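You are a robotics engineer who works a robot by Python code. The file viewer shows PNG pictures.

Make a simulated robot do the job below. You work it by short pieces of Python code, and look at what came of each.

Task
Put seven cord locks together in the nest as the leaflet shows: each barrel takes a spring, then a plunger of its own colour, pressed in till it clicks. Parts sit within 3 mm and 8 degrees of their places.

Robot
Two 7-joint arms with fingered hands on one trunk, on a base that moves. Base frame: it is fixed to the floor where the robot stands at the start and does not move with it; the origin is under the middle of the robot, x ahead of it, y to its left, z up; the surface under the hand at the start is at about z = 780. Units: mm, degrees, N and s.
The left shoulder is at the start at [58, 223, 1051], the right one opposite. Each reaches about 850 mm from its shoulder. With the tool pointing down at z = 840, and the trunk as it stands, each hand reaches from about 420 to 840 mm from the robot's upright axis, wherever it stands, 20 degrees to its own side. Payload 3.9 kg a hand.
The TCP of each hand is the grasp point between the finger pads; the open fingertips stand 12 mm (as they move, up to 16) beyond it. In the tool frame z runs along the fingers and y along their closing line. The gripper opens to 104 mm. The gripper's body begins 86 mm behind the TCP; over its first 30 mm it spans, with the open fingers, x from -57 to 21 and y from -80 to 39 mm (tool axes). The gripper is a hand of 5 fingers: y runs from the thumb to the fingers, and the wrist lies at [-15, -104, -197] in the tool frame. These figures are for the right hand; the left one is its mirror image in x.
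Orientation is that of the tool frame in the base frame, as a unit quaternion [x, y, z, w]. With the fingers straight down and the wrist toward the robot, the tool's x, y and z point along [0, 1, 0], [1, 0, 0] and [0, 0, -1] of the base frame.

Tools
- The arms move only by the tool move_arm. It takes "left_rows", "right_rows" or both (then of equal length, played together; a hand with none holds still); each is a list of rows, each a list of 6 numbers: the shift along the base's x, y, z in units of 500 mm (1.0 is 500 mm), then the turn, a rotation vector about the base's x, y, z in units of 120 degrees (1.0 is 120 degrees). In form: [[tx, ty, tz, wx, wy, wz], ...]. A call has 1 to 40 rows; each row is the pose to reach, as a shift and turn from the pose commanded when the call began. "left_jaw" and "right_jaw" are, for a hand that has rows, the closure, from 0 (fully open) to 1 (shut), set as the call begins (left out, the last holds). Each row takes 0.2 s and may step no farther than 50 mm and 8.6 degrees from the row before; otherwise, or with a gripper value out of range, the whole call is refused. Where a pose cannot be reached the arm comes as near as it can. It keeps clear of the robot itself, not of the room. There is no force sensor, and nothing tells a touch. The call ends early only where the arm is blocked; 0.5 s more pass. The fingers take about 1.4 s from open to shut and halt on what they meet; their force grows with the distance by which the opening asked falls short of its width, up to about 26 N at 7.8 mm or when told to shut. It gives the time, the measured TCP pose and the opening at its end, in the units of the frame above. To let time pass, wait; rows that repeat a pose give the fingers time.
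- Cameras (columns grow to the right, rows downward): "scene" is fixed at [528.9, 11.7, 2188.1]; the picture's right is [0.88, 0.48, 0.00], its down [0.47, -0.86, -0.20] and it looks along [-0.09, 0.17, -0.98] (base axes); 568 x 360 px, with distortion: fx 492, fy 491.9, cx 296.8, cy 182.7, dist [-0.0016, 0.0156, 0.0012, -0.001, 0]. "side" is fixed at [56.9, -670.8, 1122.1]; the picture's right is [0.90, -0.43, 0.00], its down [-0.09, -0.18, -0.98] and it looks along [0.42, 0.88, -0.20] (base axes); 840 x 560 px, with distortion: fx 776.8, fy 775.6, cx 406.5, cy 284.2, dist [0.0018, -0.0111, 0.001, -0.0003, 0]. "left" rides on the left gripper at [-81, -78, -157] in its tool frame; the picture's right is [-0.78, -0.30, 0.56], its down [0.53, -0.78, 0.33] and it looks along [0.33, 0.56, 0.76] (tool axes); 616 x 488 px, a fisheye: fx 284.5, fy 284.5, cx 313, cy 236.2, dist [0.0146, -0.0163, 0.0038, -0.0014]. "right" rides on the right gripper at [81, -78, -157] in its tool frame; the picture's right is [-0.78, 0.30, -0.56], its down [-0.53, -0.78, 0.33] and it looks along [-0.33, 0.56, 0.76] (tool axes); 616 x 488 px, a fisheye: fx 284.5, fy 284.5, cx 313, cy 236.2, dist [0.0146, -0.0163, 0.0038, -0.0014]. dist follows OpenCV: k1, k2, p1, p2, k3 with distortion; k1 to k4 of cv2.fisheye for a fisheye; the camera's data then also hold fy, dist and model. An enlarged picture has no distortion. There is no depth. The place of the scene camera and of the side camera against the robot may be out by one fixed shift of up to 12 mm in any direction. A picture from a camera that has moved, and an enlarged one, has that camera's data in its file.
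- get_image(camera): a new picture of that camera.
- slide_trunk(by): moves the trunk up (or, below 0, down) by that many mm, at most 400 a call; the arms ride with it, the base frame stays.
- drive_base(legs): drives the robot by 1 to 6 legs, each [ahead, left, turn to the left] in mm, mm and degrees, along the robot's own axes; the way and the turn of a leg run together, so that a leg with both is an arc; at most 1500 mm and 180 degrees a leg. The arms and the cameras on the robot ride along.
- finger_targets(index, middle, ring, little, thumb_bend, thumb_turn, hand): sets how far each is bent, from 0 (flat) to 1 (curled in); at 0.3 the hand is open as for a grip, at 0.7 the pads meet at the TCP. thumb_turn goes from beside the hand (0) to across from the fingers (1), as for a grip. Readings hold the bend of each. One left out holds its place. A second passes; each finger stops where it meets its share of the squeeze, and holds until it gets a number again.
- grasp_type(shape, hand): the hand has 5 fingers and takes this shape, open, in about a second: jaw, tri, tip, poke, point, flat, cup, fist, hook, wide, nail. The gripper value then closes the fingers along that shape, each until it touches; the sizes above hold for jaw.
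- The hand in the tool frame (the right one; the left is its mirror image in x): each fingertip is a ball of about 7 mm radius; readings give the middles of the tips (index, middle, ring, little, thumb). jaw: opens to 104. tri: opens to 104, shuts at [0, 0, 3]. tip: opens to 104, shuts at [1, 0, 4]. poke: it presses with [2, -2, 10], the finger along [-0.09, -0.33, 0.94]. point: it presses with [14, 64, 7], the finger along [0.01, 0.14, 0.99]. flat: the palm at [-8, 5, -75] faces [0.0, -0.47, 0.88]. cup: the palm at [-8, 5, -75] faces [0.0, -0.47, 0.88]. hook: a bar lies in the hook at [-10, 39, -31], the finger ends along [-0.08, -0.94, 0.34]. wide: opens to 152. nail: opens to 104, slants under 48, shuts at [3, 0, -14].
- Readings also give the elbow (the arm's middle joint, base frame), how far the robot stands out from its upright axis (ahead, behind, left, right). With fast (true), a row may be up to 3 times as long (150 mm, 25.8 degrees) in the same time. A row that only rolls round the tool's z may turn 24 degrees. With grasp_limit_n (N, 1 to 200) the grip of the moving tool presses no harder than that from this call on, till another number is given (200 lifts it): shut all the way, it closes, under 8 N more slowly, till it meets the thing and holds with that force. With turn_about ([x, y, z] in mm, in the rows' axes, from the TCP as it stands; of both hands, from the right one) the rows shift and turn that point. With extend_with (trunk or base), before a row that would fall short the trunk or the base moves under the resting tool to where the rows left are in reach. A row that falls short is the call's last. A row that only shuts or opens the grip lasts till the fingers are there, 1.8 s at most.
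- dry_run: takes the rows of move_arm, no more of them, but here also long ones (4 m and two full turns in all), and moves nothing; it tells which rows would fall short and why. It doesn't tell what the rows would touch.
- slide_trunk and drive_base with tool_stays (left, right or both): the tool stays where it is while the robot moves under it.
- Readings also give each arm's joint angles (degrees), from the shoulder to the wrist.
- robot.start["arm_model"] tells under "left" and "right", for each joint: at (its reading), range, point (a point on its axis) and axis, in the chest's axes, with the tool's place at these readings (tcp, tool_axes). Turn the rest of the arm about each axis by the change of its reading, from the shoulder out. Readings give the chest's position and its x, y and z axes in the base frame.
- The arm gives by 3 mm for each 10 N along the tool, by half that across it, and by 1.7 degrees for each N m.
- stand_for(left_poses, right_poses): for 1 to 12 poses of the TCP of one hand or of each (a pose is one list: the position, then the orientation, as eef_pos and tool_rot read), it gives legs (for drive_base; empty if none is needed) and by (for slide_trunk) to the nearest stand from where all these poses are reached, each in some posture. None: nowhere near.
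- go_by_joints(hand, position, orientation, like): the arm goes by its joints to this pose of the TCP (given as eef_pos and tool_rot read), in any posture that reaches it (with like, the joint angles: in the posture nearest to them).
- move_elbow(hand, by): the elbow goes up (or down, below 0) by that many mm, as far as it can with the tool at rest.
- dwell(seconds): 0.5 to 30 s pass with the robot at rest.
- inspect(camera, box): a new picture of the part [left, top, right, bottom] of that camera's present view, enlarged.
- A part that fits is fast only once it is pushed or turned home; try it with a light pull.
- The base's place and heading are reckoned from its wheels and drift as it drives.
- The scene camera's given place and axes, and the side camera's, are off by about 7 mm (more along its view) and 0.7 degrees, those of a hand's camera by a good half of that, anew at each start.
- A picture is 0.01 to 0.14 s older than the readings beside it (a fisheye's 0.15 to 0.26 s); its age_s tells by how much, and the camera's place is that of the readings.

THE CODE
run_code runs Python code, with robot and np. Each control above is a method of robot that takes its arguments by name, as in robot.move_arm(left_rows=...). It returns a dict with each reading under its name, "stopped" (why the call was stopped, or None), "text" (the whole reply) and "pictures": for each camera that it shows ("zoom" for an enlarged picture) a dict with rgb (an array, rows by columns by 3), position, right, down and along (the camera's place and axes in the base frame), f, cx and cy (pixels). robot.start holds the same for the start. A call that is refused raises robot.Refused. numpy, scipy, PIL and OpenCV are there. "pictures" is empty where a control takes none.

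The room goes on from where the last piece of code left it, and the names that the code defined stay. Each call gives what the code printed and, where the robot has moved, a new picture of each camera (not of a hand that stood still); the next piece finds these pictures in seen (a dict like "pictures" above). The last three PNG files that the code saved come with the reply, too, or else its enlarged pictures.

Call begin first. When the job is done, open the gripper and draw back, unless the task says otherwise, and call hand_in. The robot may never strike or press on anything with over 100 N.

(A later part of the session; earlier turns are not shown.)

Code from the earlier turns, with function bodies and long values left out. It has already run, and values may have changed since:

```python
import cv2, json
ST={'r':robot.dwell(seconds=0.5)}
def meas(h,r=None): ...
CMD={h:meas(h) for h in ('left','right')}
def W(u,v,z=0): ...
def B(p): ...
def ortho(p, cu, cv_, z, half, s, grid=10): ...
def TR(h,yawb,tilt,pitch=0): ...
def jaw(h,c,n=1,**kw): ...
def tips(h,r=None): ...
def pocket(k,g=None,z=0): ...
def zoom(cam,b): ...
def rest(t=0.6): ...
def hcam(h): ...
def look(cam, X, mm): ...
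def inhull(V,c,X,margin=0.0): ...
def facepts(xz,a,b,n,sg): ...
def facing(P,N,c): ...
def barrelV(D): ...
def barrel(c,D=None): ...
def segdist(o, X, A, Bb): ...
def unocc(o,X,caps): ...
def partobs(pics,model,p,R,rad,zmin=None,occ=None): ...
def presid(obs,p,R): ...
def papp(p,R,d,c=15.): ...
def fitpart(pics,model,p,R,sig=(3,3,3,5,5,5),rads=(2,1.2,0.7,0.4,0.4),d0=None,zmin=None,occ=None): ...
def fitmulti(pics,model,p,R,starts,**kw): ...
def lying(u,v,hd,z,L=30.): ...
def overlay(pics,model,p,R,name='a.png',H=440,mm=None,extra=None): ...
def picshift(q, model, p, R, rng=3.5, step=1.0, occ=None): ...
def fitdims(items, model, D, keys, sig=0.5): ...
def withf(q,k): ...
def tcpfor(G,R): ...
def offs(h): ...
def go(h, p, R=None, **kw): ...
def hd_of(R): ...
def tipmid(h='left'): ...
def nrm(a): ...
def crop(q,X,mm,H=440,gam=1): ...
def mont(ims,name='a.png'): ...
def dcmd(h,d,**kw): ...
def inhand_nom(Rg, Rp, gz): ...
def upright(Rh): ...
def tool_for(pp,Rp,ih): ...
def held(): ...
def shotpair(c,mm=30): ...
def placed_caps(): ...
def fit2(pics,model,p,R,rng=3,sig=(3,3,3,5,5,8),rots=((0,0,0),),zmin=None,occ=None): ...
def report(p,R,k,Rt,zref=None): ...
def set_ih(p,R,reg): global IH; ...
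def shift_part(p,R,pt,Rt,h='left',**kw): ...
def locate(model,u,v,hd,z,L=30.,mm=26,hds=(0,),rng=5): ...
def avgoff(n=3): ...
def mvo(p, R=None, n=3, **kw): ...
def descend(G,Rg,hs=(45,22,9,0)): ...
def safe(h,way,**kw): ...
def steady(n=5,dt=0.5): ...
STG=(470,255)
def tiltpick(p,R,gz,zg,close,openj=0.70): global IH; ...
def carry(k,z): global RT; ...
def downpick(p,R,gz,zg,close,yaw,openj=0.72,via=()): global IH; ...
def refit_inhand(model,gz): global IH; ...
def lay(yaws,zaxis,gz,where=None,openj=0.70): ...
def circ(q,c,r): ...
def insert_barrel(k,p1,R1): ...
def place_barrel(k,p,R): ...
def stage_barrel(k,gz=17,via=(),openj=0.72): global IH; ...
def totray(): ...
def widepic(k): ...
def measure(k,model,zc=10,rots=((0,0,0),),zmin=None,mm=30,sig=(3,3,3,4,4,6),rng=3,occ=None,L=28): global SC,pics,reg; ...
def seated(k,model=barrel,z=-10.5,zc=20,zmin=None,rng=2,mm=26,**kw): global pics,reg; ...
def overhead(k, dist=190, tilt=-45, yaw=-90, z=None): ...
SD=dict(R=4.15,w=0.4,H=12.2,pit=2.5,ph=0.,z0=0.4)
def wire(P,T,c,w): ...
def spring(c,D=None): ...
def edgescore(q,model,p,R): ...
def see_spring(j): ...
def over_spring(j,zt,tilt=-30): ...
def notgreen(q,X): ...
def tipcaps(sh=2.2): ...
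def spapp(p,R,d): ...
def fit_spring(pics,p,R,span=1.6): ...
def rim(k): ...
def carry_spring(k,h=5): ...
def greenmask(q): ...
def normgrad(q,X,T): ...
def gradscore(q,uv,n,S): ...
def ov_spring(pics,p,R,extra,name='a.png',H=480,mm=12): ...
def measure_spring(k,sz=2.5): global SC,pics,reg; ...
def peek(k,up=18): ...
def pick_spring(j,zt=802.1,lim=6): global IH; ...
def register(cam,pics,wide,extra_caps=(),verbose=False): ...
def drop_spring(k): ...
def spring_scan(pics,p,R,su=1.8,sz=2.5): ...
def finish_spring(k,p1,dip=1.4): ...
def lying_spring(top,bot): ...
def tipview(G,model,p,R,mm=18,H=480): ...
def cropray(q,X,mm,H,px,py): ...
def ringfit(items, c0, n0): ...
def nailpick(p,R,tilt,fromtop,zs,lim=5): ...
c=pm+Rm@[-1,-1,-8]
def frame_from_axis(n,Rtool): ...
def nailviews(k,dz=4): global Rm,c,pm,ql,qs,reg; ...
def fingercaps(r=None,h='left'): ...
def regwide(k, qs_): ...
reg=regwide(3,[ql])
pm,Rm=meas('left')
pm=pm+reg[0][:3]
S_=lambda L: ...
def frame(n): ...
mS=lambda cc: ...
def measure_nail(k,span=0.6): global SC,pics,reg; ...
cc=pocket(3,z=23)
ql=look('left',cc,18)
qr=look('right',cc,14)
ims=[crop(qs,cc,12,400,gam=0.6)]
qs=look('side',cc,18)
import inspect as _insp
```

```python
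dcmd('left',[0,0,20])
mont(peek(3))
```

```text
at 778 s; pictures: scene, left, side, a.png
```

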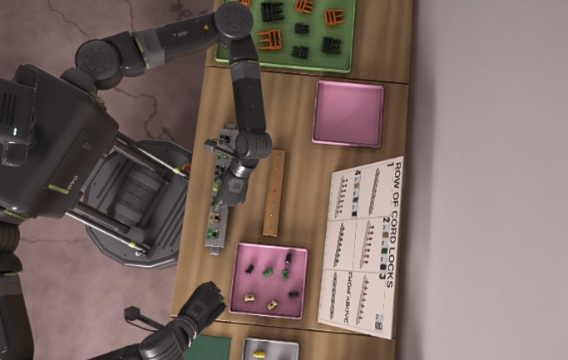

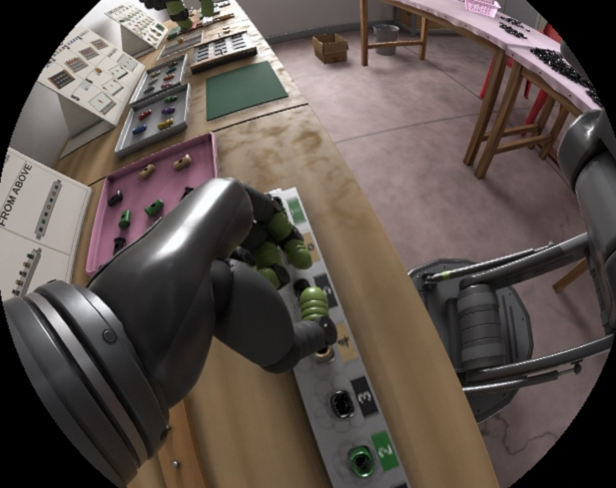

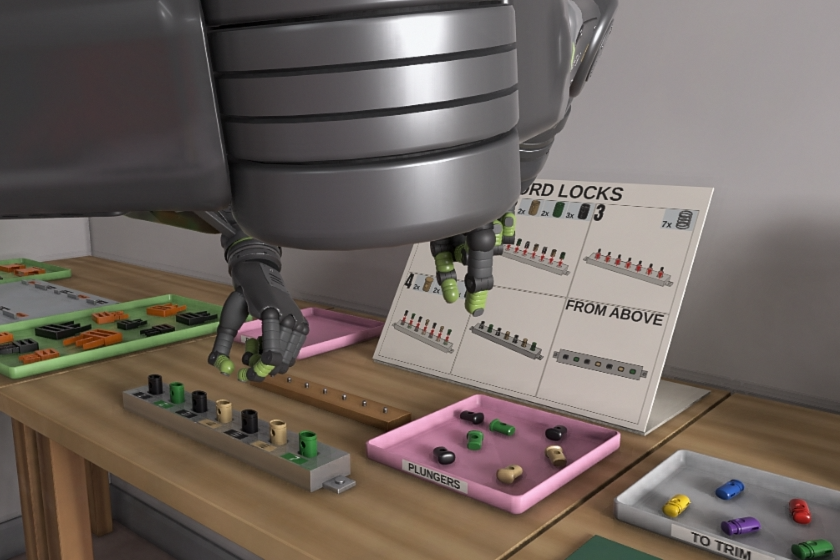

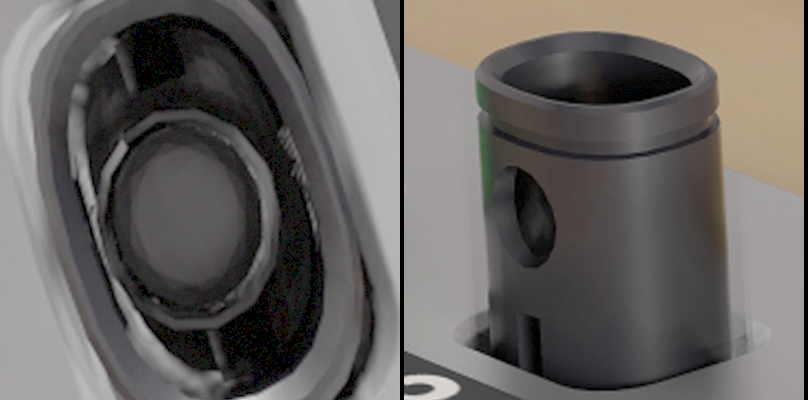

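```python
Rg=TR('left',-76,0);G=W(320,13.4,788.9)
jaw('left',0.81)
safe('left',[(tcpfor(G+[0,0,90],Rg),TR('left',-85,-15)),(tcpfor(G+[0,0,55],Rg),Rg)],step=30);rest(0.6)
X=W(319.6,13.4,784.5);q=look('left',X,25)
print(ST['r']['left_width'],*tips('left'),ST['r']['left_joint angles'])
d=register('left',[q],widepic(4));print(B(d[0][:3]),d[1:])
mont([np.array(ortho(q,319.6,13.4,784.5,16,16,5)),crop(q,X,22,512)])
```

```text
20.0 [ -3.5  18.1 -14.3] [ -2.2 -18.2 -15.4] [80.4, 57.7, -91.3, 123.3, 64.8, -47.3, 18.8]
[-0.42  0.62 -0.5 ] (137, 0.18199026146999997)
at 780 s; pictures: scene, left, side, a.png
```

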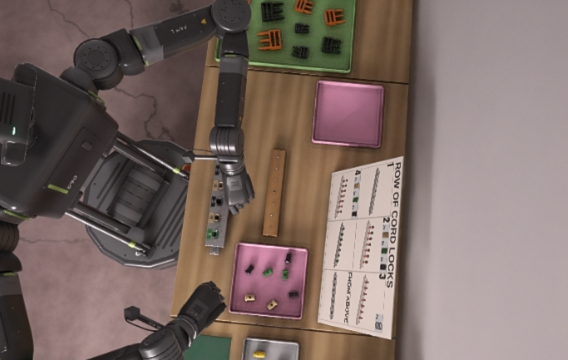

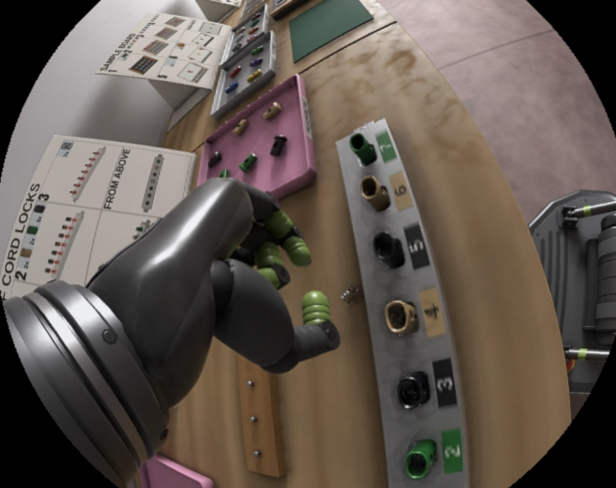

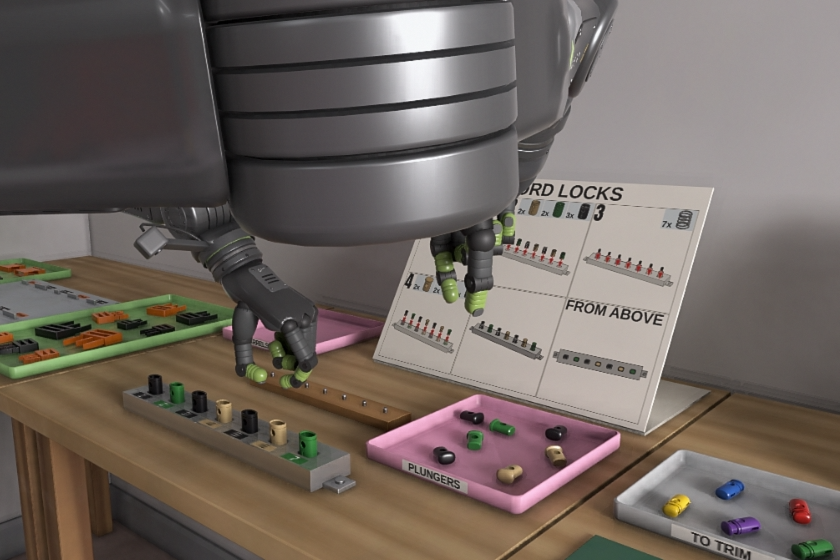

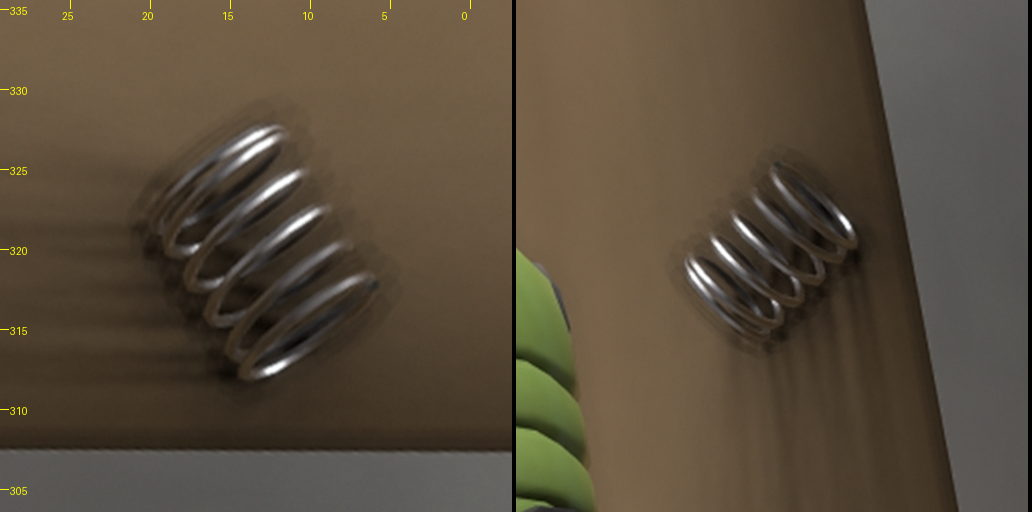

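```python
p,R=lying(320.2,13.1,194,784.5,SD['H'])
ims=nailpick(p,R,0,SD['H']/2,780)
ims.append(cv2.resize(zoom('left',[275,245,355,325])['rgb'],(260,260)))
mont([cv2.resize(i,(340,340)) for i in ims])
```

```text
at grip [-0.26 -0.35 -0.2 ] offs [[1.7, -0.4, -2.9], [0.4, -0.9, -0.5], [1.2, -1.1, -2.2], [1.3, -0.4, -1.7]] [73.2, 55.6, -93.2, 118.8, 57.1, -42.0, 19.2] elbow z 1043.6
4.3 [ -4.3   6.3 -14.5] [ -2.3 -12.3 -15.6] [-1.31  0.52  1.97]
3.5 [ -4.3   6.4 -12.2] [ -2.8 -11.2 -15.7]
at 791 s; pictures: scene, left, side, a.png
```

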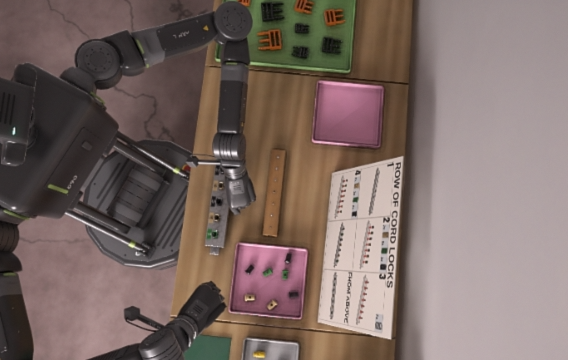

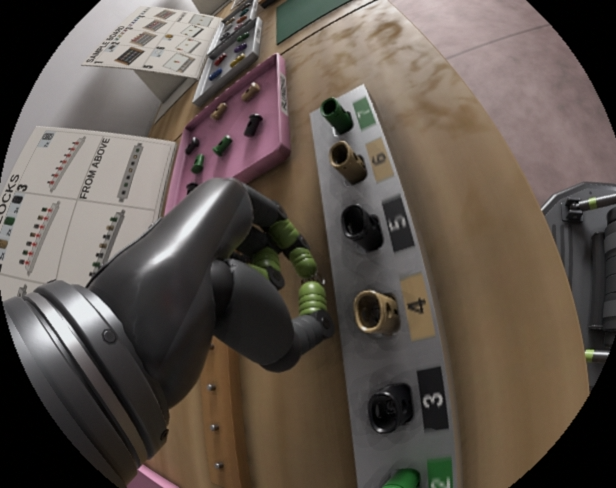

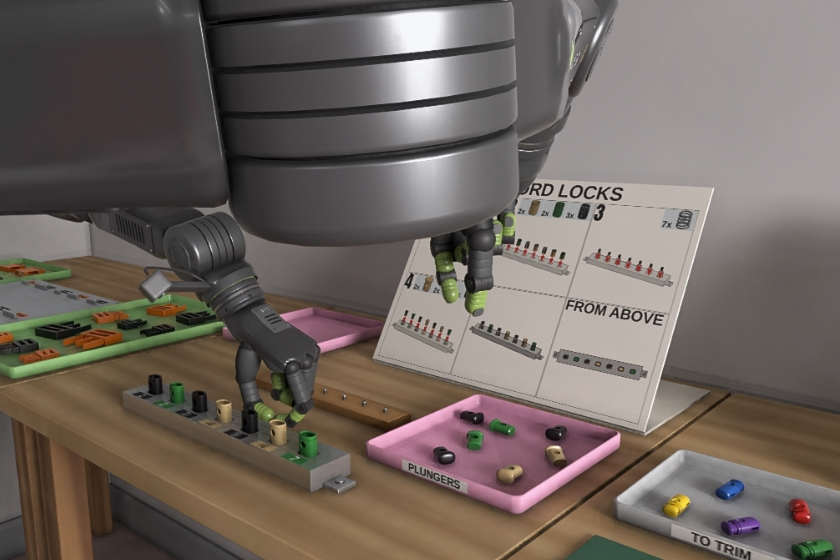

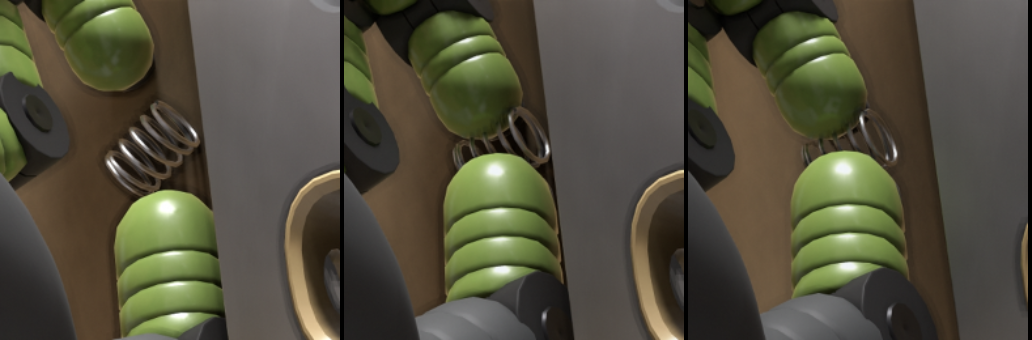

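```python
dcmd('left',[0,0,40],step=8)
Rg=TR('left',-106,0);G=W(*STG,788.9)
safe('left',[(tcpfor(W(380,130,845),TR('left',-90,0)),TR('left',-90,0)),(tcpfor(G+[0,0,50],Rg),Rg)],step=20,astep=4);rest(0.5)
print(ST['r']['left_width'],*tips('left'))
ims=[cv2.resize(zoom('left',[275,245,355,325])['rgb'],(340,340))]
assert ST['r']['left_width']>2
descend(G+[0,0,0.9],Rg,hs=(24,12,5,0))
ims.append(cv2.resize(zoom('left',[275,245,355,325])['rgb'],(340,340)))
mont(ims)
```

```text
3.5 [ -4.3   6.4 -12.2] [ -2.8 -11.2 -15.7]
at grip [ 0.25 -0.95  0.8 ] offs [[0.6, -1.8, -1.6], [-0.3, -0.7, -0.4], [2.1, -1.9, -1.0], [0.6, -0.5, -1.8]] [73.2, 68.2, -85.3, 73.3, 125.7, -68.6, -90.9] elbow z 1066.1
at 801 s; pictures: scene, left, side, a.png
```

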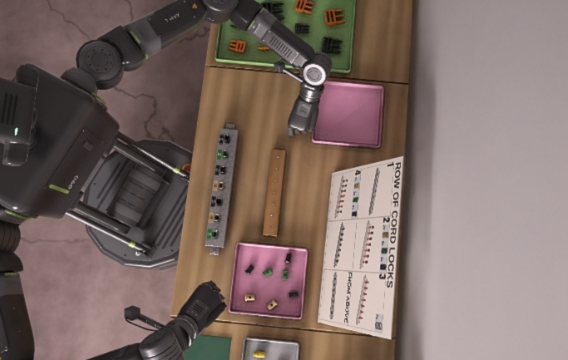

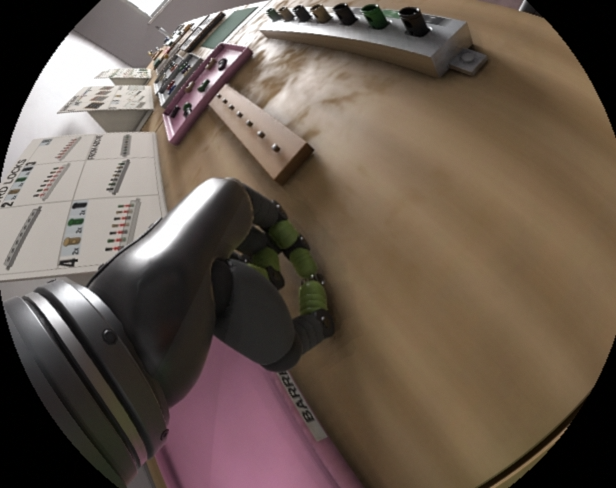

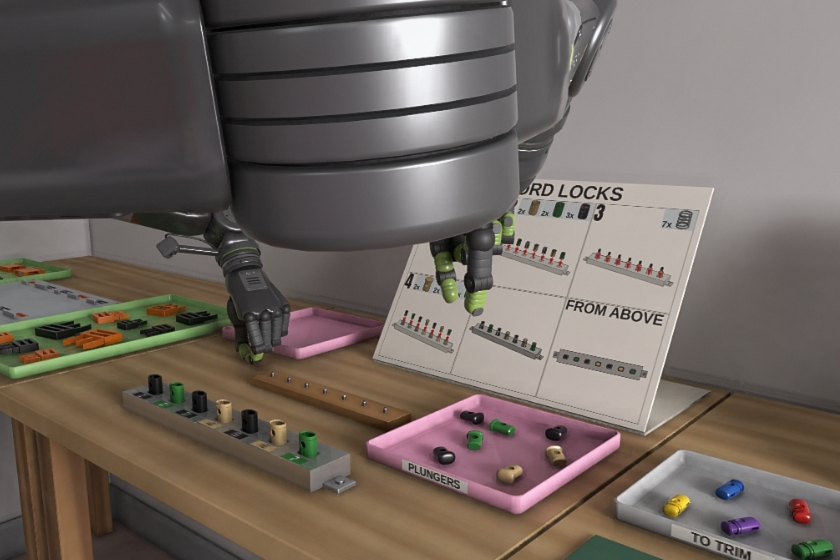

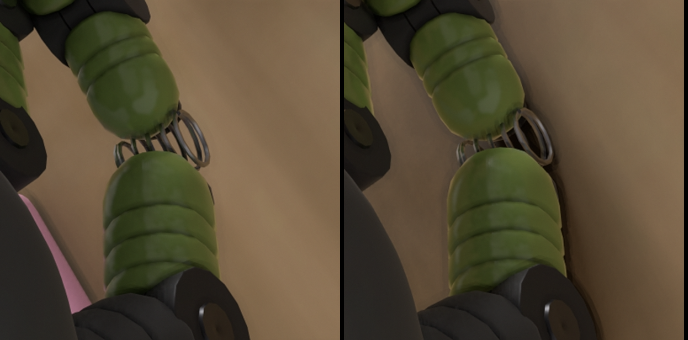

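```python
dcmd('left',[0,0,-0.5]);rest(0.5)
jaw('left',0.81);rest(0.5);ims=[cv2.resize(zoom('left',[275,245,355,325])['rgb'],(340,340))]
dcmd('left',[0,0,10],step=5);dcmd('left',[0,0,30],step=15);rest(1.5)
X=W(*STG,784.5);q=look('left',X,25)
mont(ims+[np.array(ortho(q,*STG,784.5,16,16,5))])
```

```text
at 807 s; pictures: scene, left, side, a.png
```

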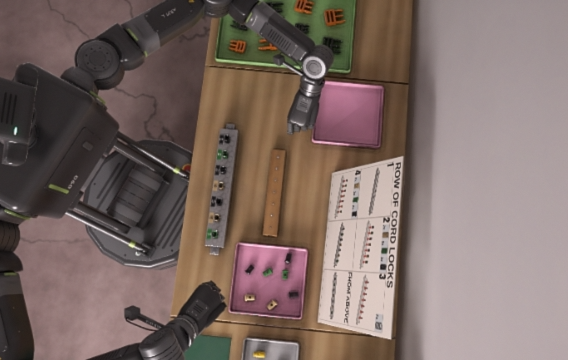

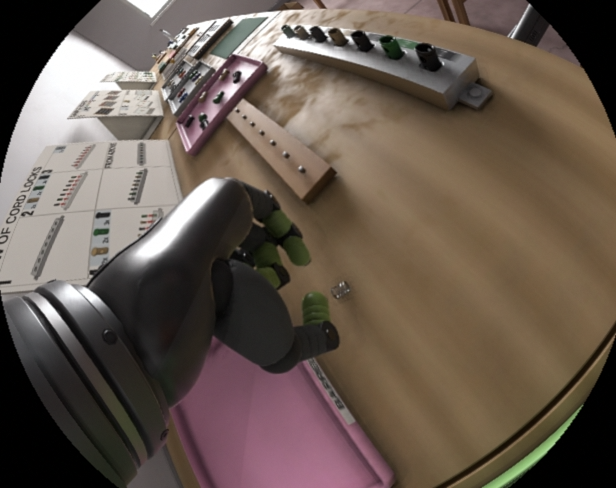

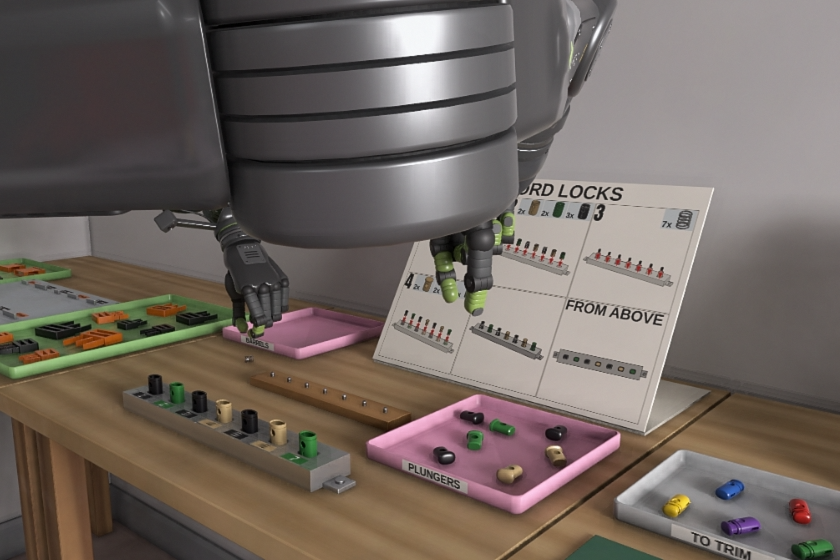

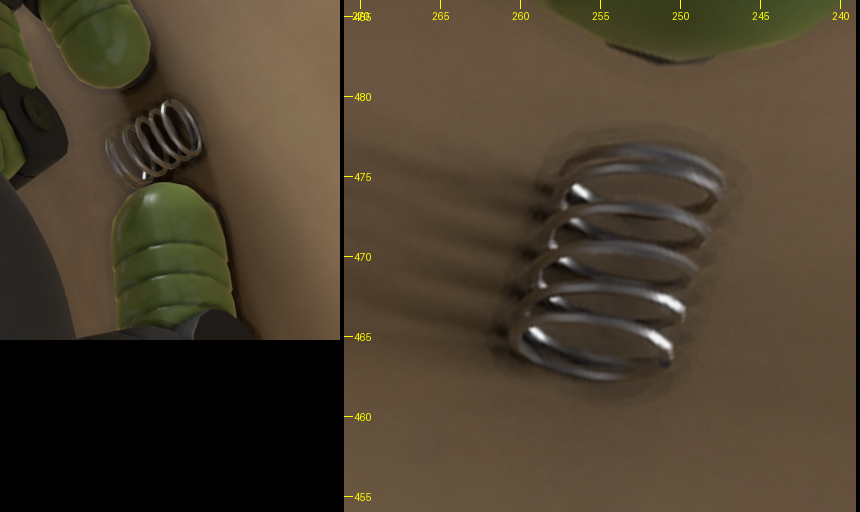

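```python
p,R=lying_spring((464.3,255.5,784.5),(474.9,252.3,784.5));print(hd_of(R))
ims=nailpick(p,R,30,3.5,780)
ims.append(cv2.resize(zoom('left',[275,245,355,325])['rgb'],(260,260)))
mont([cv2.resize(i,(340,340)) for i in ims])
```

```text
163.2016282186947
at grip [-1.01 -0.94  0.64] offs [[0.4, -0.1, -0.2], [1.5, -1.1, -0.8], [0.1, -0.3, -0.9], [1.7, 0.5, -1.3]] [63.8, 83.1, -84.6, 95.5, 131.9, -34.7, -113.8] elbow z 1088.1
5.0 [ -3.3   8.  -14.1] [ -2.2 -11.7 -16. ] [-2.   -0.44  1.79]
2.9 [ -4.6   8.3 -13.2] [ -3.4 -10.9 -15.1]
at 819 s; pictures: scene, left, side, a.png
```

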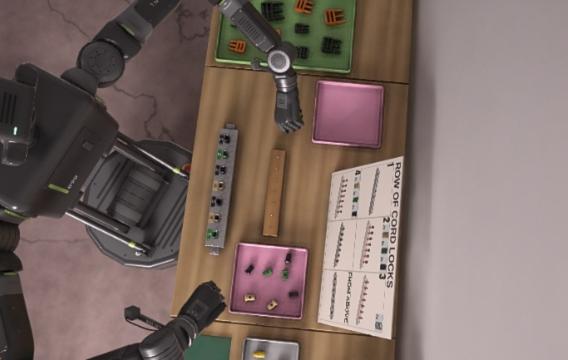

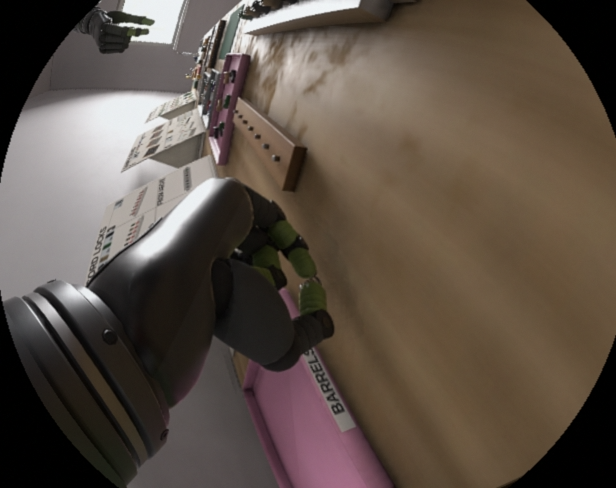

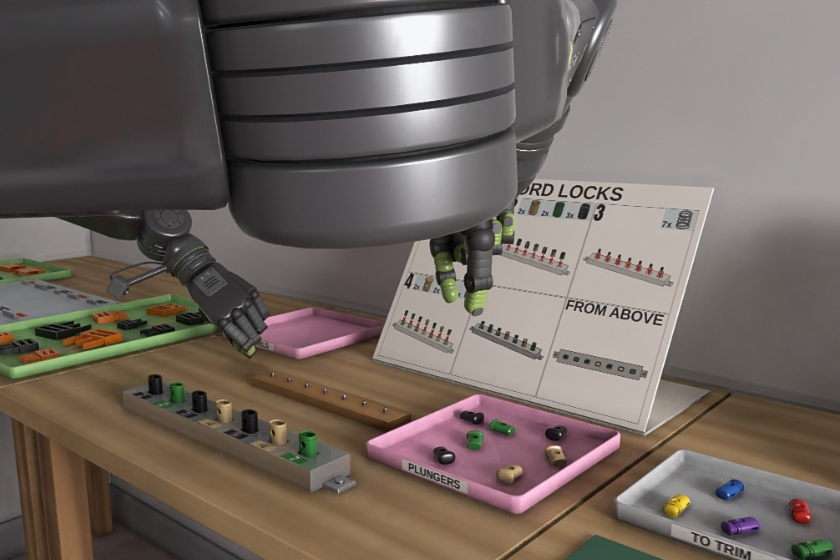

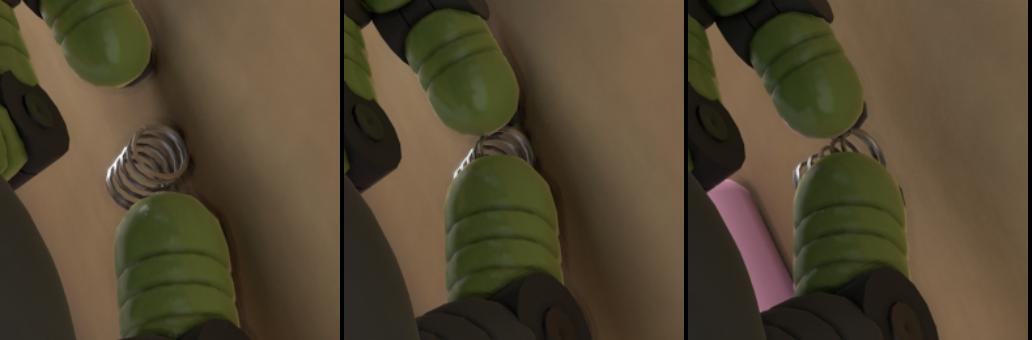

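```python
R70=TR('left',-90,-70);n=np.array([-0.98,-0.05,-0.2]);n/=np.linalg.norm(n)
IH=(np.array([4.5,-1.6,-6.]),frame_from_axis(n,R70))
dcmd('left',[0,0,45],step=10)
P=pocket(5,z=19.7+18)-R70@IH[0]
safe('left',[(W(370,180,875),TR('left',-95,-20)),(P+W(15,25,25),TR('left',-90,-62)),(P+W(1,-1.1,-1),R70)],step=22,astep=4);rest(0.8)
print(ST['r']['left_width'],*tips('left'),ST['r']['left_joint angles'])
nailviews(5)
```

```text
2.0 [ -4.4   8.4 -12.5] [ -1.5 -11.9 -14.9] [64.1, 41.5, -80.8, 78.1, 146.5, -76.7, -25.7]
reg [-0.4   0.17 -0.21] (13, 0.1388826196779362)
at 828 s; pictures: scene, left, side, a.png
```

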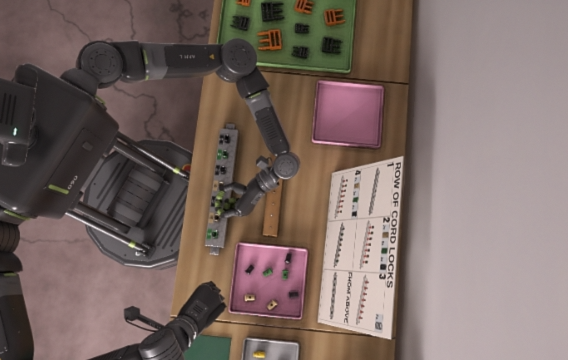

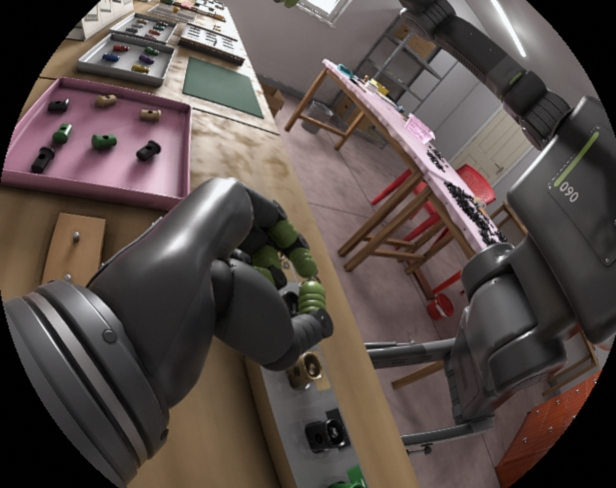

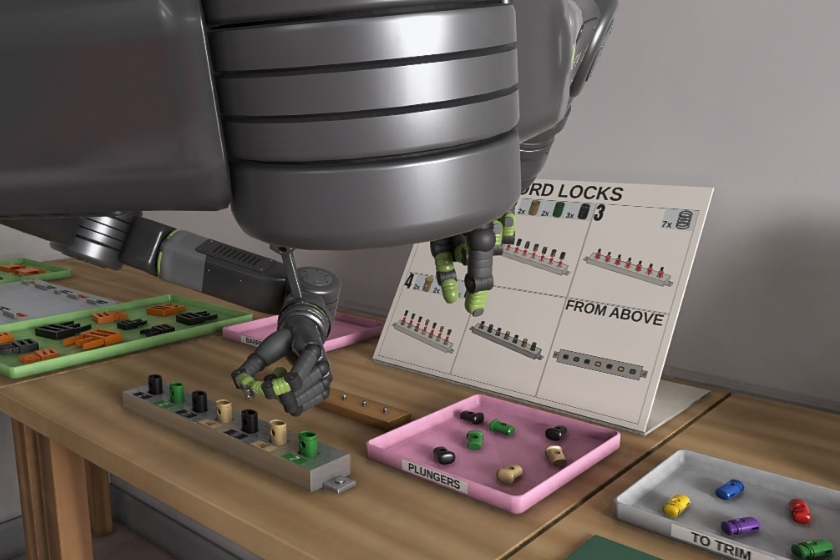

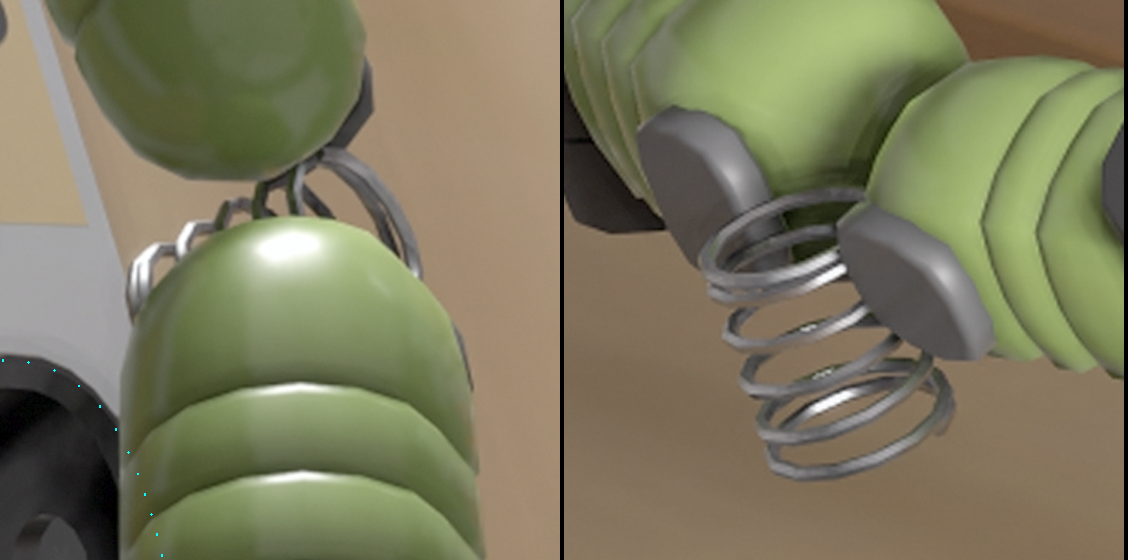

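```python
p,R=held();Ht=SD['H']-2*SD['w']
items=[(qs,c,14,560,[(140,262),(156,232),(206,204),(266,193),(176,279),(226,272),(274,255)],Ht),
(qs,c,14,560,[(206,460),(236,474),(296,466),(356,440),(382,402),(366,372),(326,368)],0),
(ql,c,14,560,[(330,156),(370,182),(400,228),(416,275)],Ht),(ql,c,14,560,[(133,300),(135,272),(150,252)],0)]
cb,nb,e=ringfit(items,p,R[:,2]);print(B(cb-pocket(5,z=19.7)),B(nb),e)
for q in (ql,qs): q['caps']=tipcaps()
best=None;p0=cb-nb*SD['w'];R0=frame(nb)
for ph in range(0,360,30):
    o=fitpart([ql,qs],lambda cc:spring(cc,dict(SD,ph=ph)),p0,R0,sig=(.5,.5,.5,2,2,4),rads=(.35,.25,.25),occ=notgreen)
    if best is None or o[2]>best[0][2]: best=(o,ph)
(p1,R1,sc,_),PHS=best;print(sc,PHS,B(R1[:,2]),B(p1-pocket(5,z=19.7)));mS=lambda cc:spring(cc,dict(SD,ph=PHS));overlay([ql,qs],mS,p1,R1,'a.png',H=616)
print('in hand',Rm.T@(p1-pm),Rm.T@R1[:,2])
```

```text
[ 0.04 -1.75 16.23] [-0.32  0.05  0.95] 0.7553386457156697
0.5030919140376456 300 [-0.3   0.07  0.95] [-0.06 -1.82 15.8 ]
in hand [ 7.61 -0.44 -4.76] [-1.   -0.07 -0.04]
at 828 s; pictures: a.png
```

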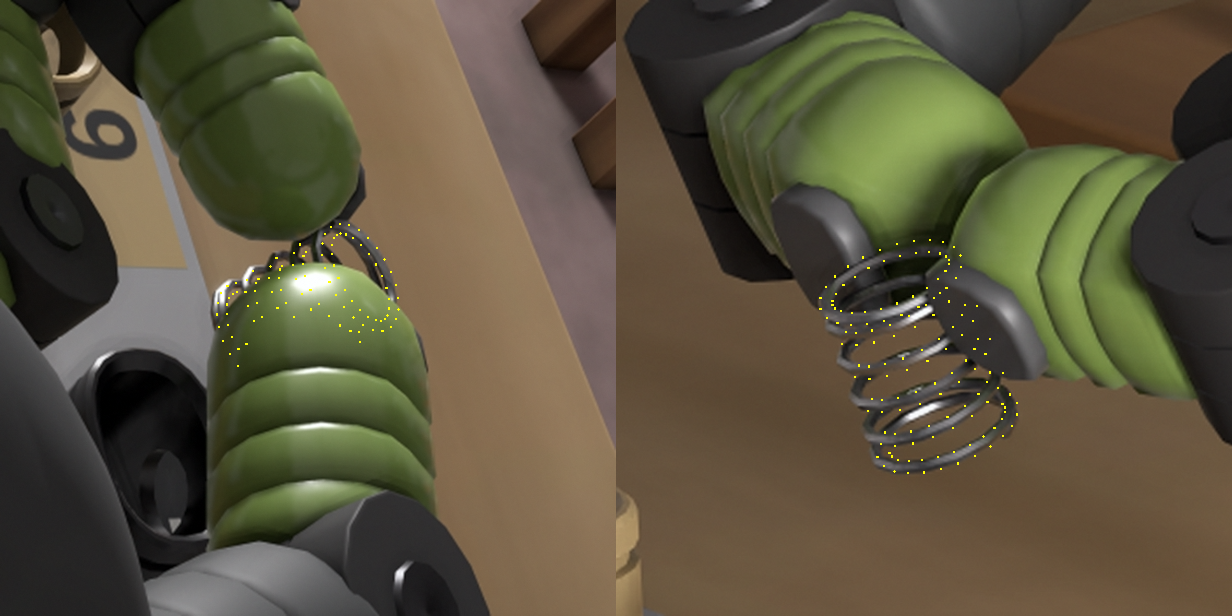

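```python
set_ih(p1,R1,reg)
R76=TR('left',-90,-76);Rt=R76@CMD['left'][1].T@R1
shift_part(p1,R1,pocket(5,z=19.7+5)+W(0.6,0,0),Rt,step=4,astep=1.5)
p1,R1=measure_nail(5);print(ST['r']['left_fingertips'],ST['r']['left_joint angles'])
```

```text
sc 0.45 reg [ 0.3 -0.5 -0.3] 33 inhand d [-0.6 -0.1 -0.2] | bottom-rim [-0.26 -0.29  5.2 ] axis [-0.21  0.07  0.98] err [-1.9  0.1  1.7]
[[-5.2, 7.8, -13.1], [7.8, -4.1, -52.3], [23.5, -6.6, -59.4], [35.6, -7.2, -65.7], [-1.9, -11.0, -15.2]] [58.5, 38.5, -75.0, 72.4, 146.0, -82.3, -24.1]
at 830 s; pictures: scene, left, side, a.png
```

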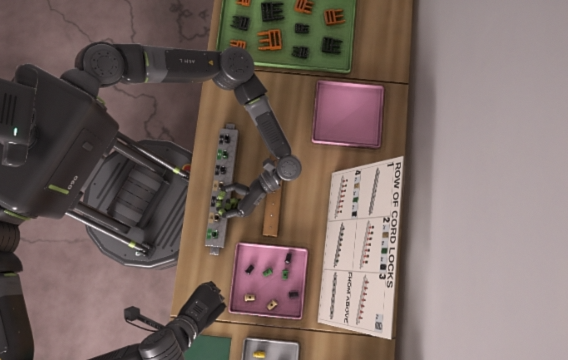

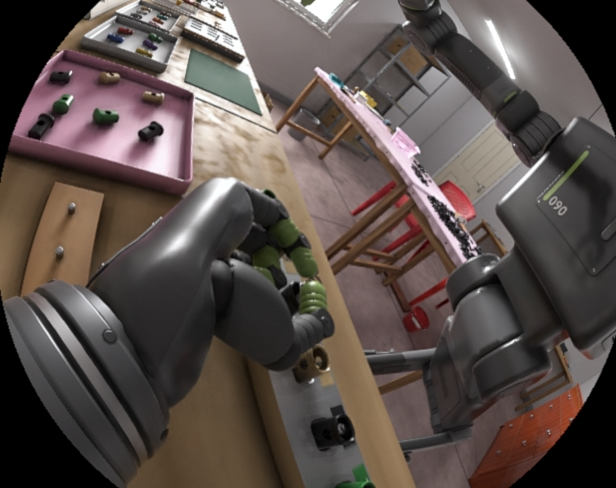

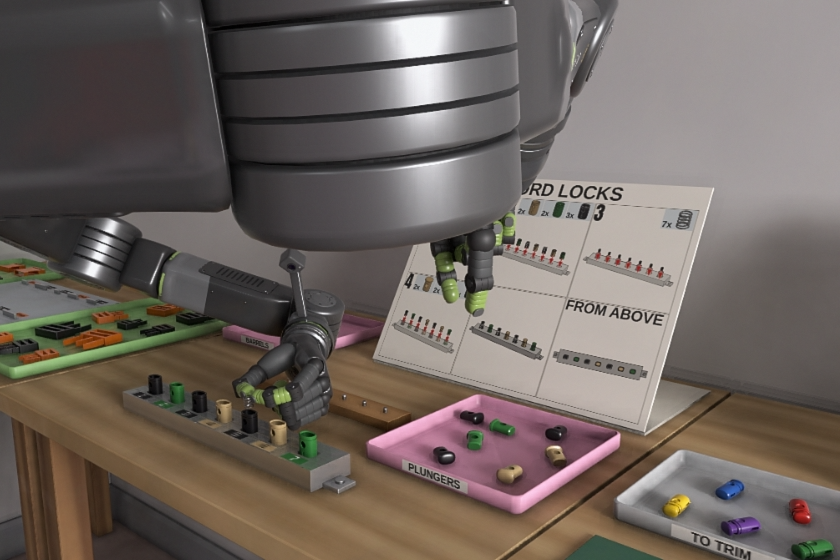

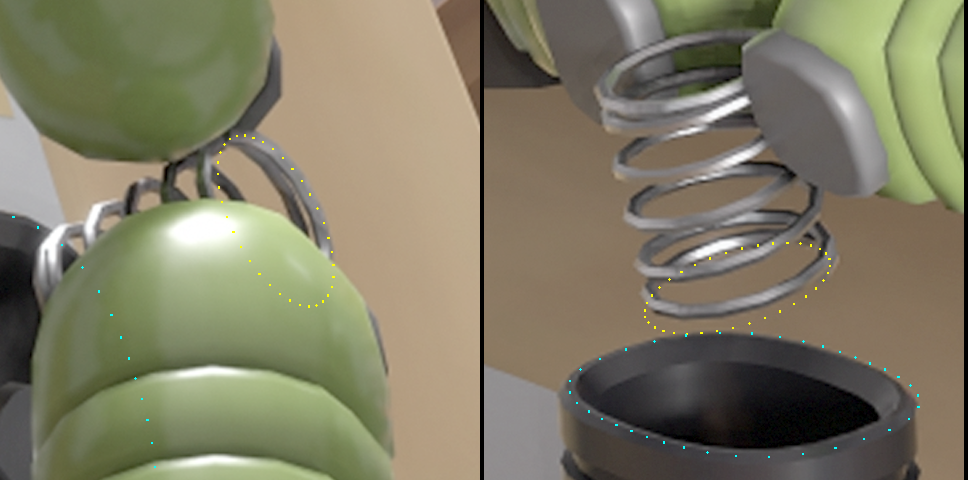

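```python
dcmd('left',W(0.6,0.2,-4.2),step=1.5)
p1,R1=measure_nail(5)
```

```text
sc 0.53 reg [-0.7  0.6 -0. ] 31 inhand d [-0.6  0.  -0.5] | bottom-rim [ 1.43 -0.27  1.24] axis [-0.22  0.07  0.97] err [-1.1 -0.1  1.2]
at 832 s; pictures: scene, left, side, a.png
```

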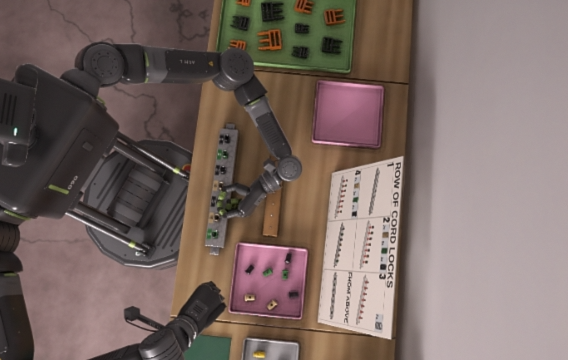

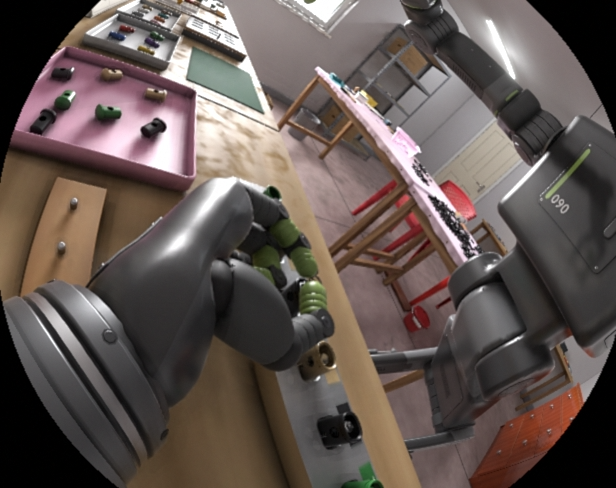

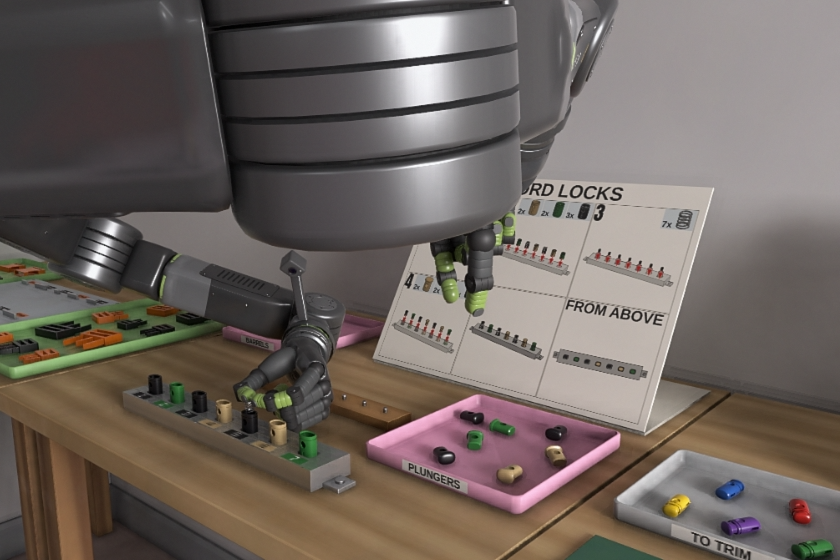

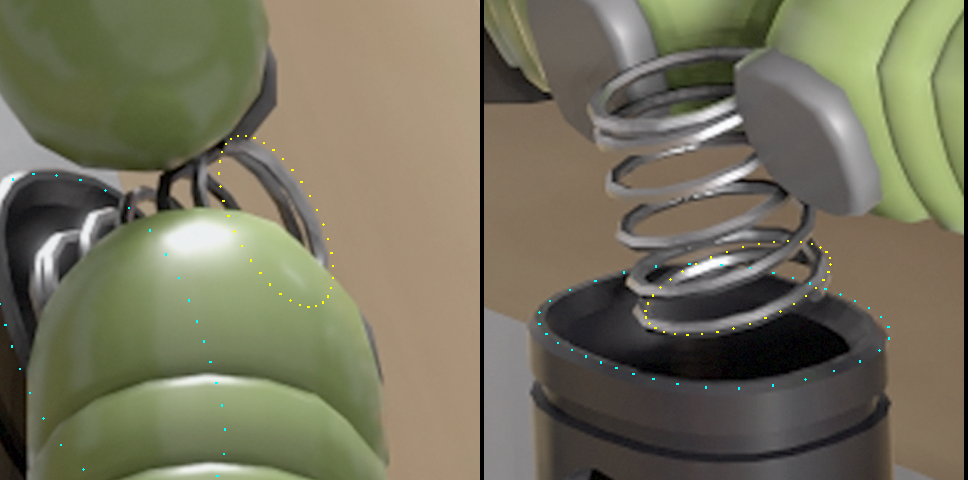

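```python
dcmd('left',W(-0.9,0.1,-0.3));dcmd('left',W(0,0,-3.4),step=1.2)
p1,R1=measure_nail(5)
```

```text
sc 0.49 reg [-0.2 -0.5 -0.7] 31 inhand d [ 0.2 -0.2 -1.1] | bottom-rim [ 0.65  0.57 -1.78] axis [-0.21  0.05  0.98] err [-2.   0.5  1.9]
at 834 s; pictures: scene, left, side, a.png
```

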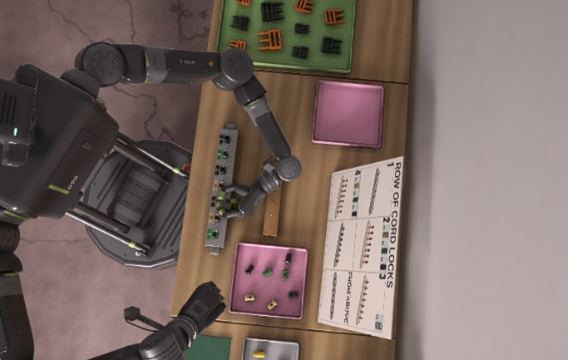

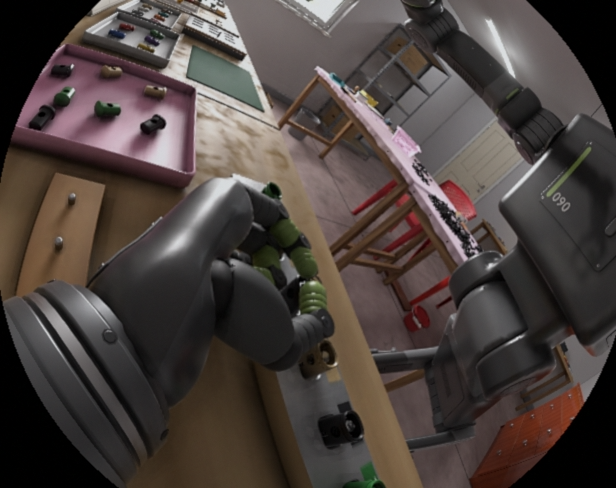

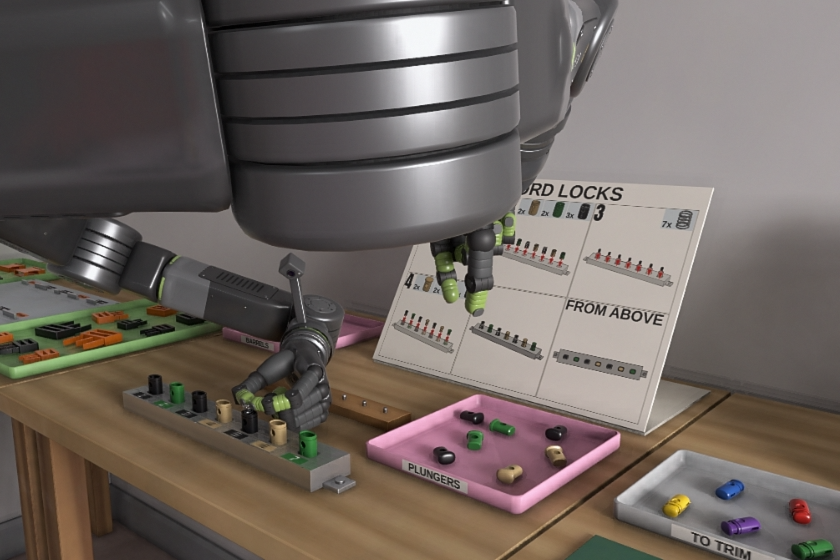

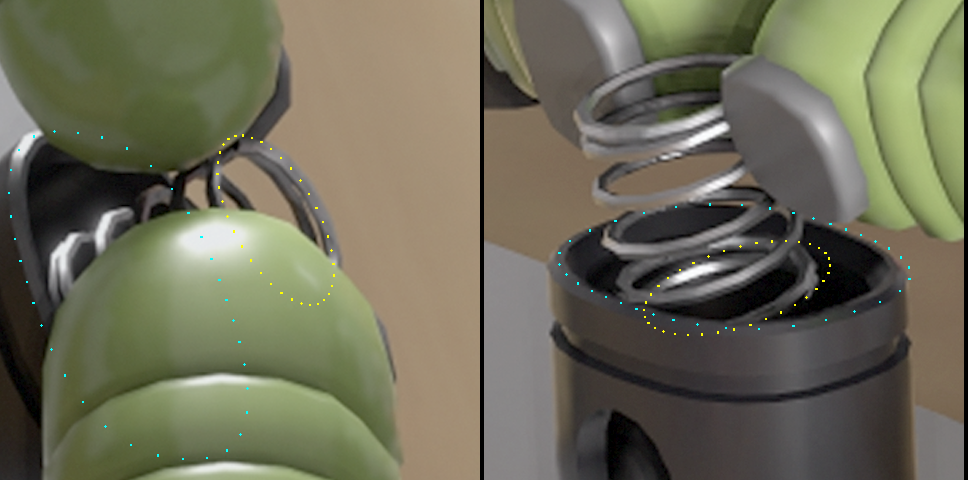

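```python
dcmd('left',W(0.2,-0.1,-0.8));rest(0.5)
X=pocket(5,z=22);s1=look('side',X,16);jaw('left',0.86);rest(0.8);s2=look('side',X,16)
mont([crop(s1,X,15,400,gam=0.7),crop(s2,X,15,400,gam=0.7)])
```

```text
at 837 s; pictures: scene, left, side, a.png
```

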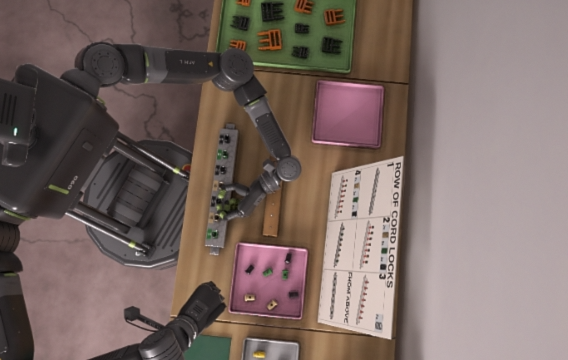

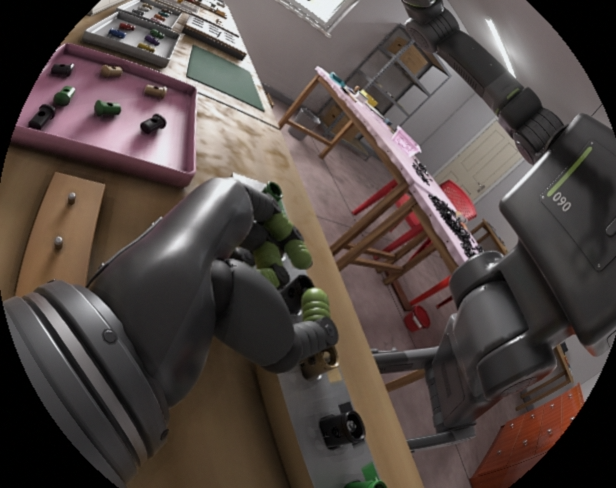

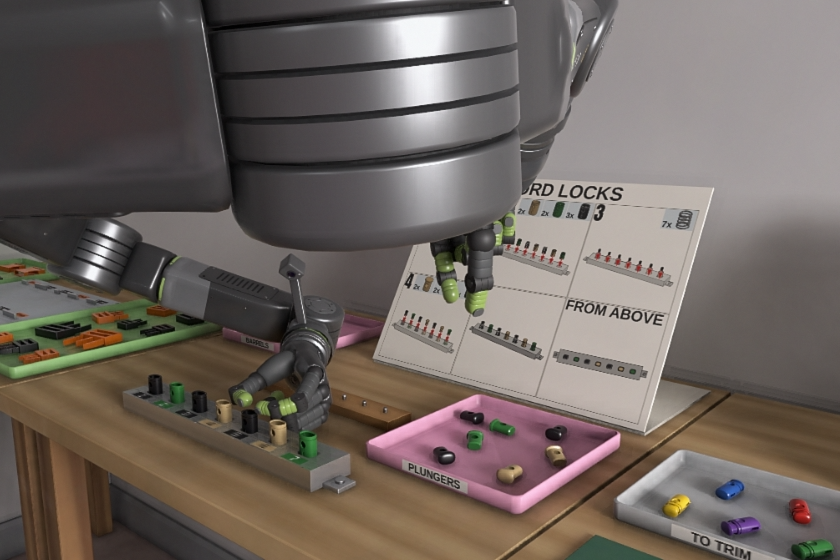

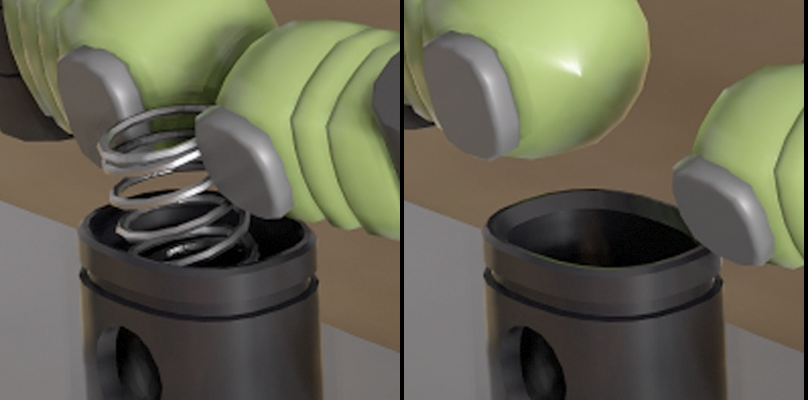

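```python
dcmd('left',[0,0,12],step=6);dcmd('left',[0,0,48],step=20)
ims=[]
for k in (5,7,6,4,3,2,1):
    ims.append((k,cv2.resize(peek(k)[0],(220,220),interpolation=cv2.INTER_AREA)))
mont([i for k,i in sorted(ims,key=lambda t:t[0])])
```

```text
at 852 s; pictures: scene, left, side, a.png
```

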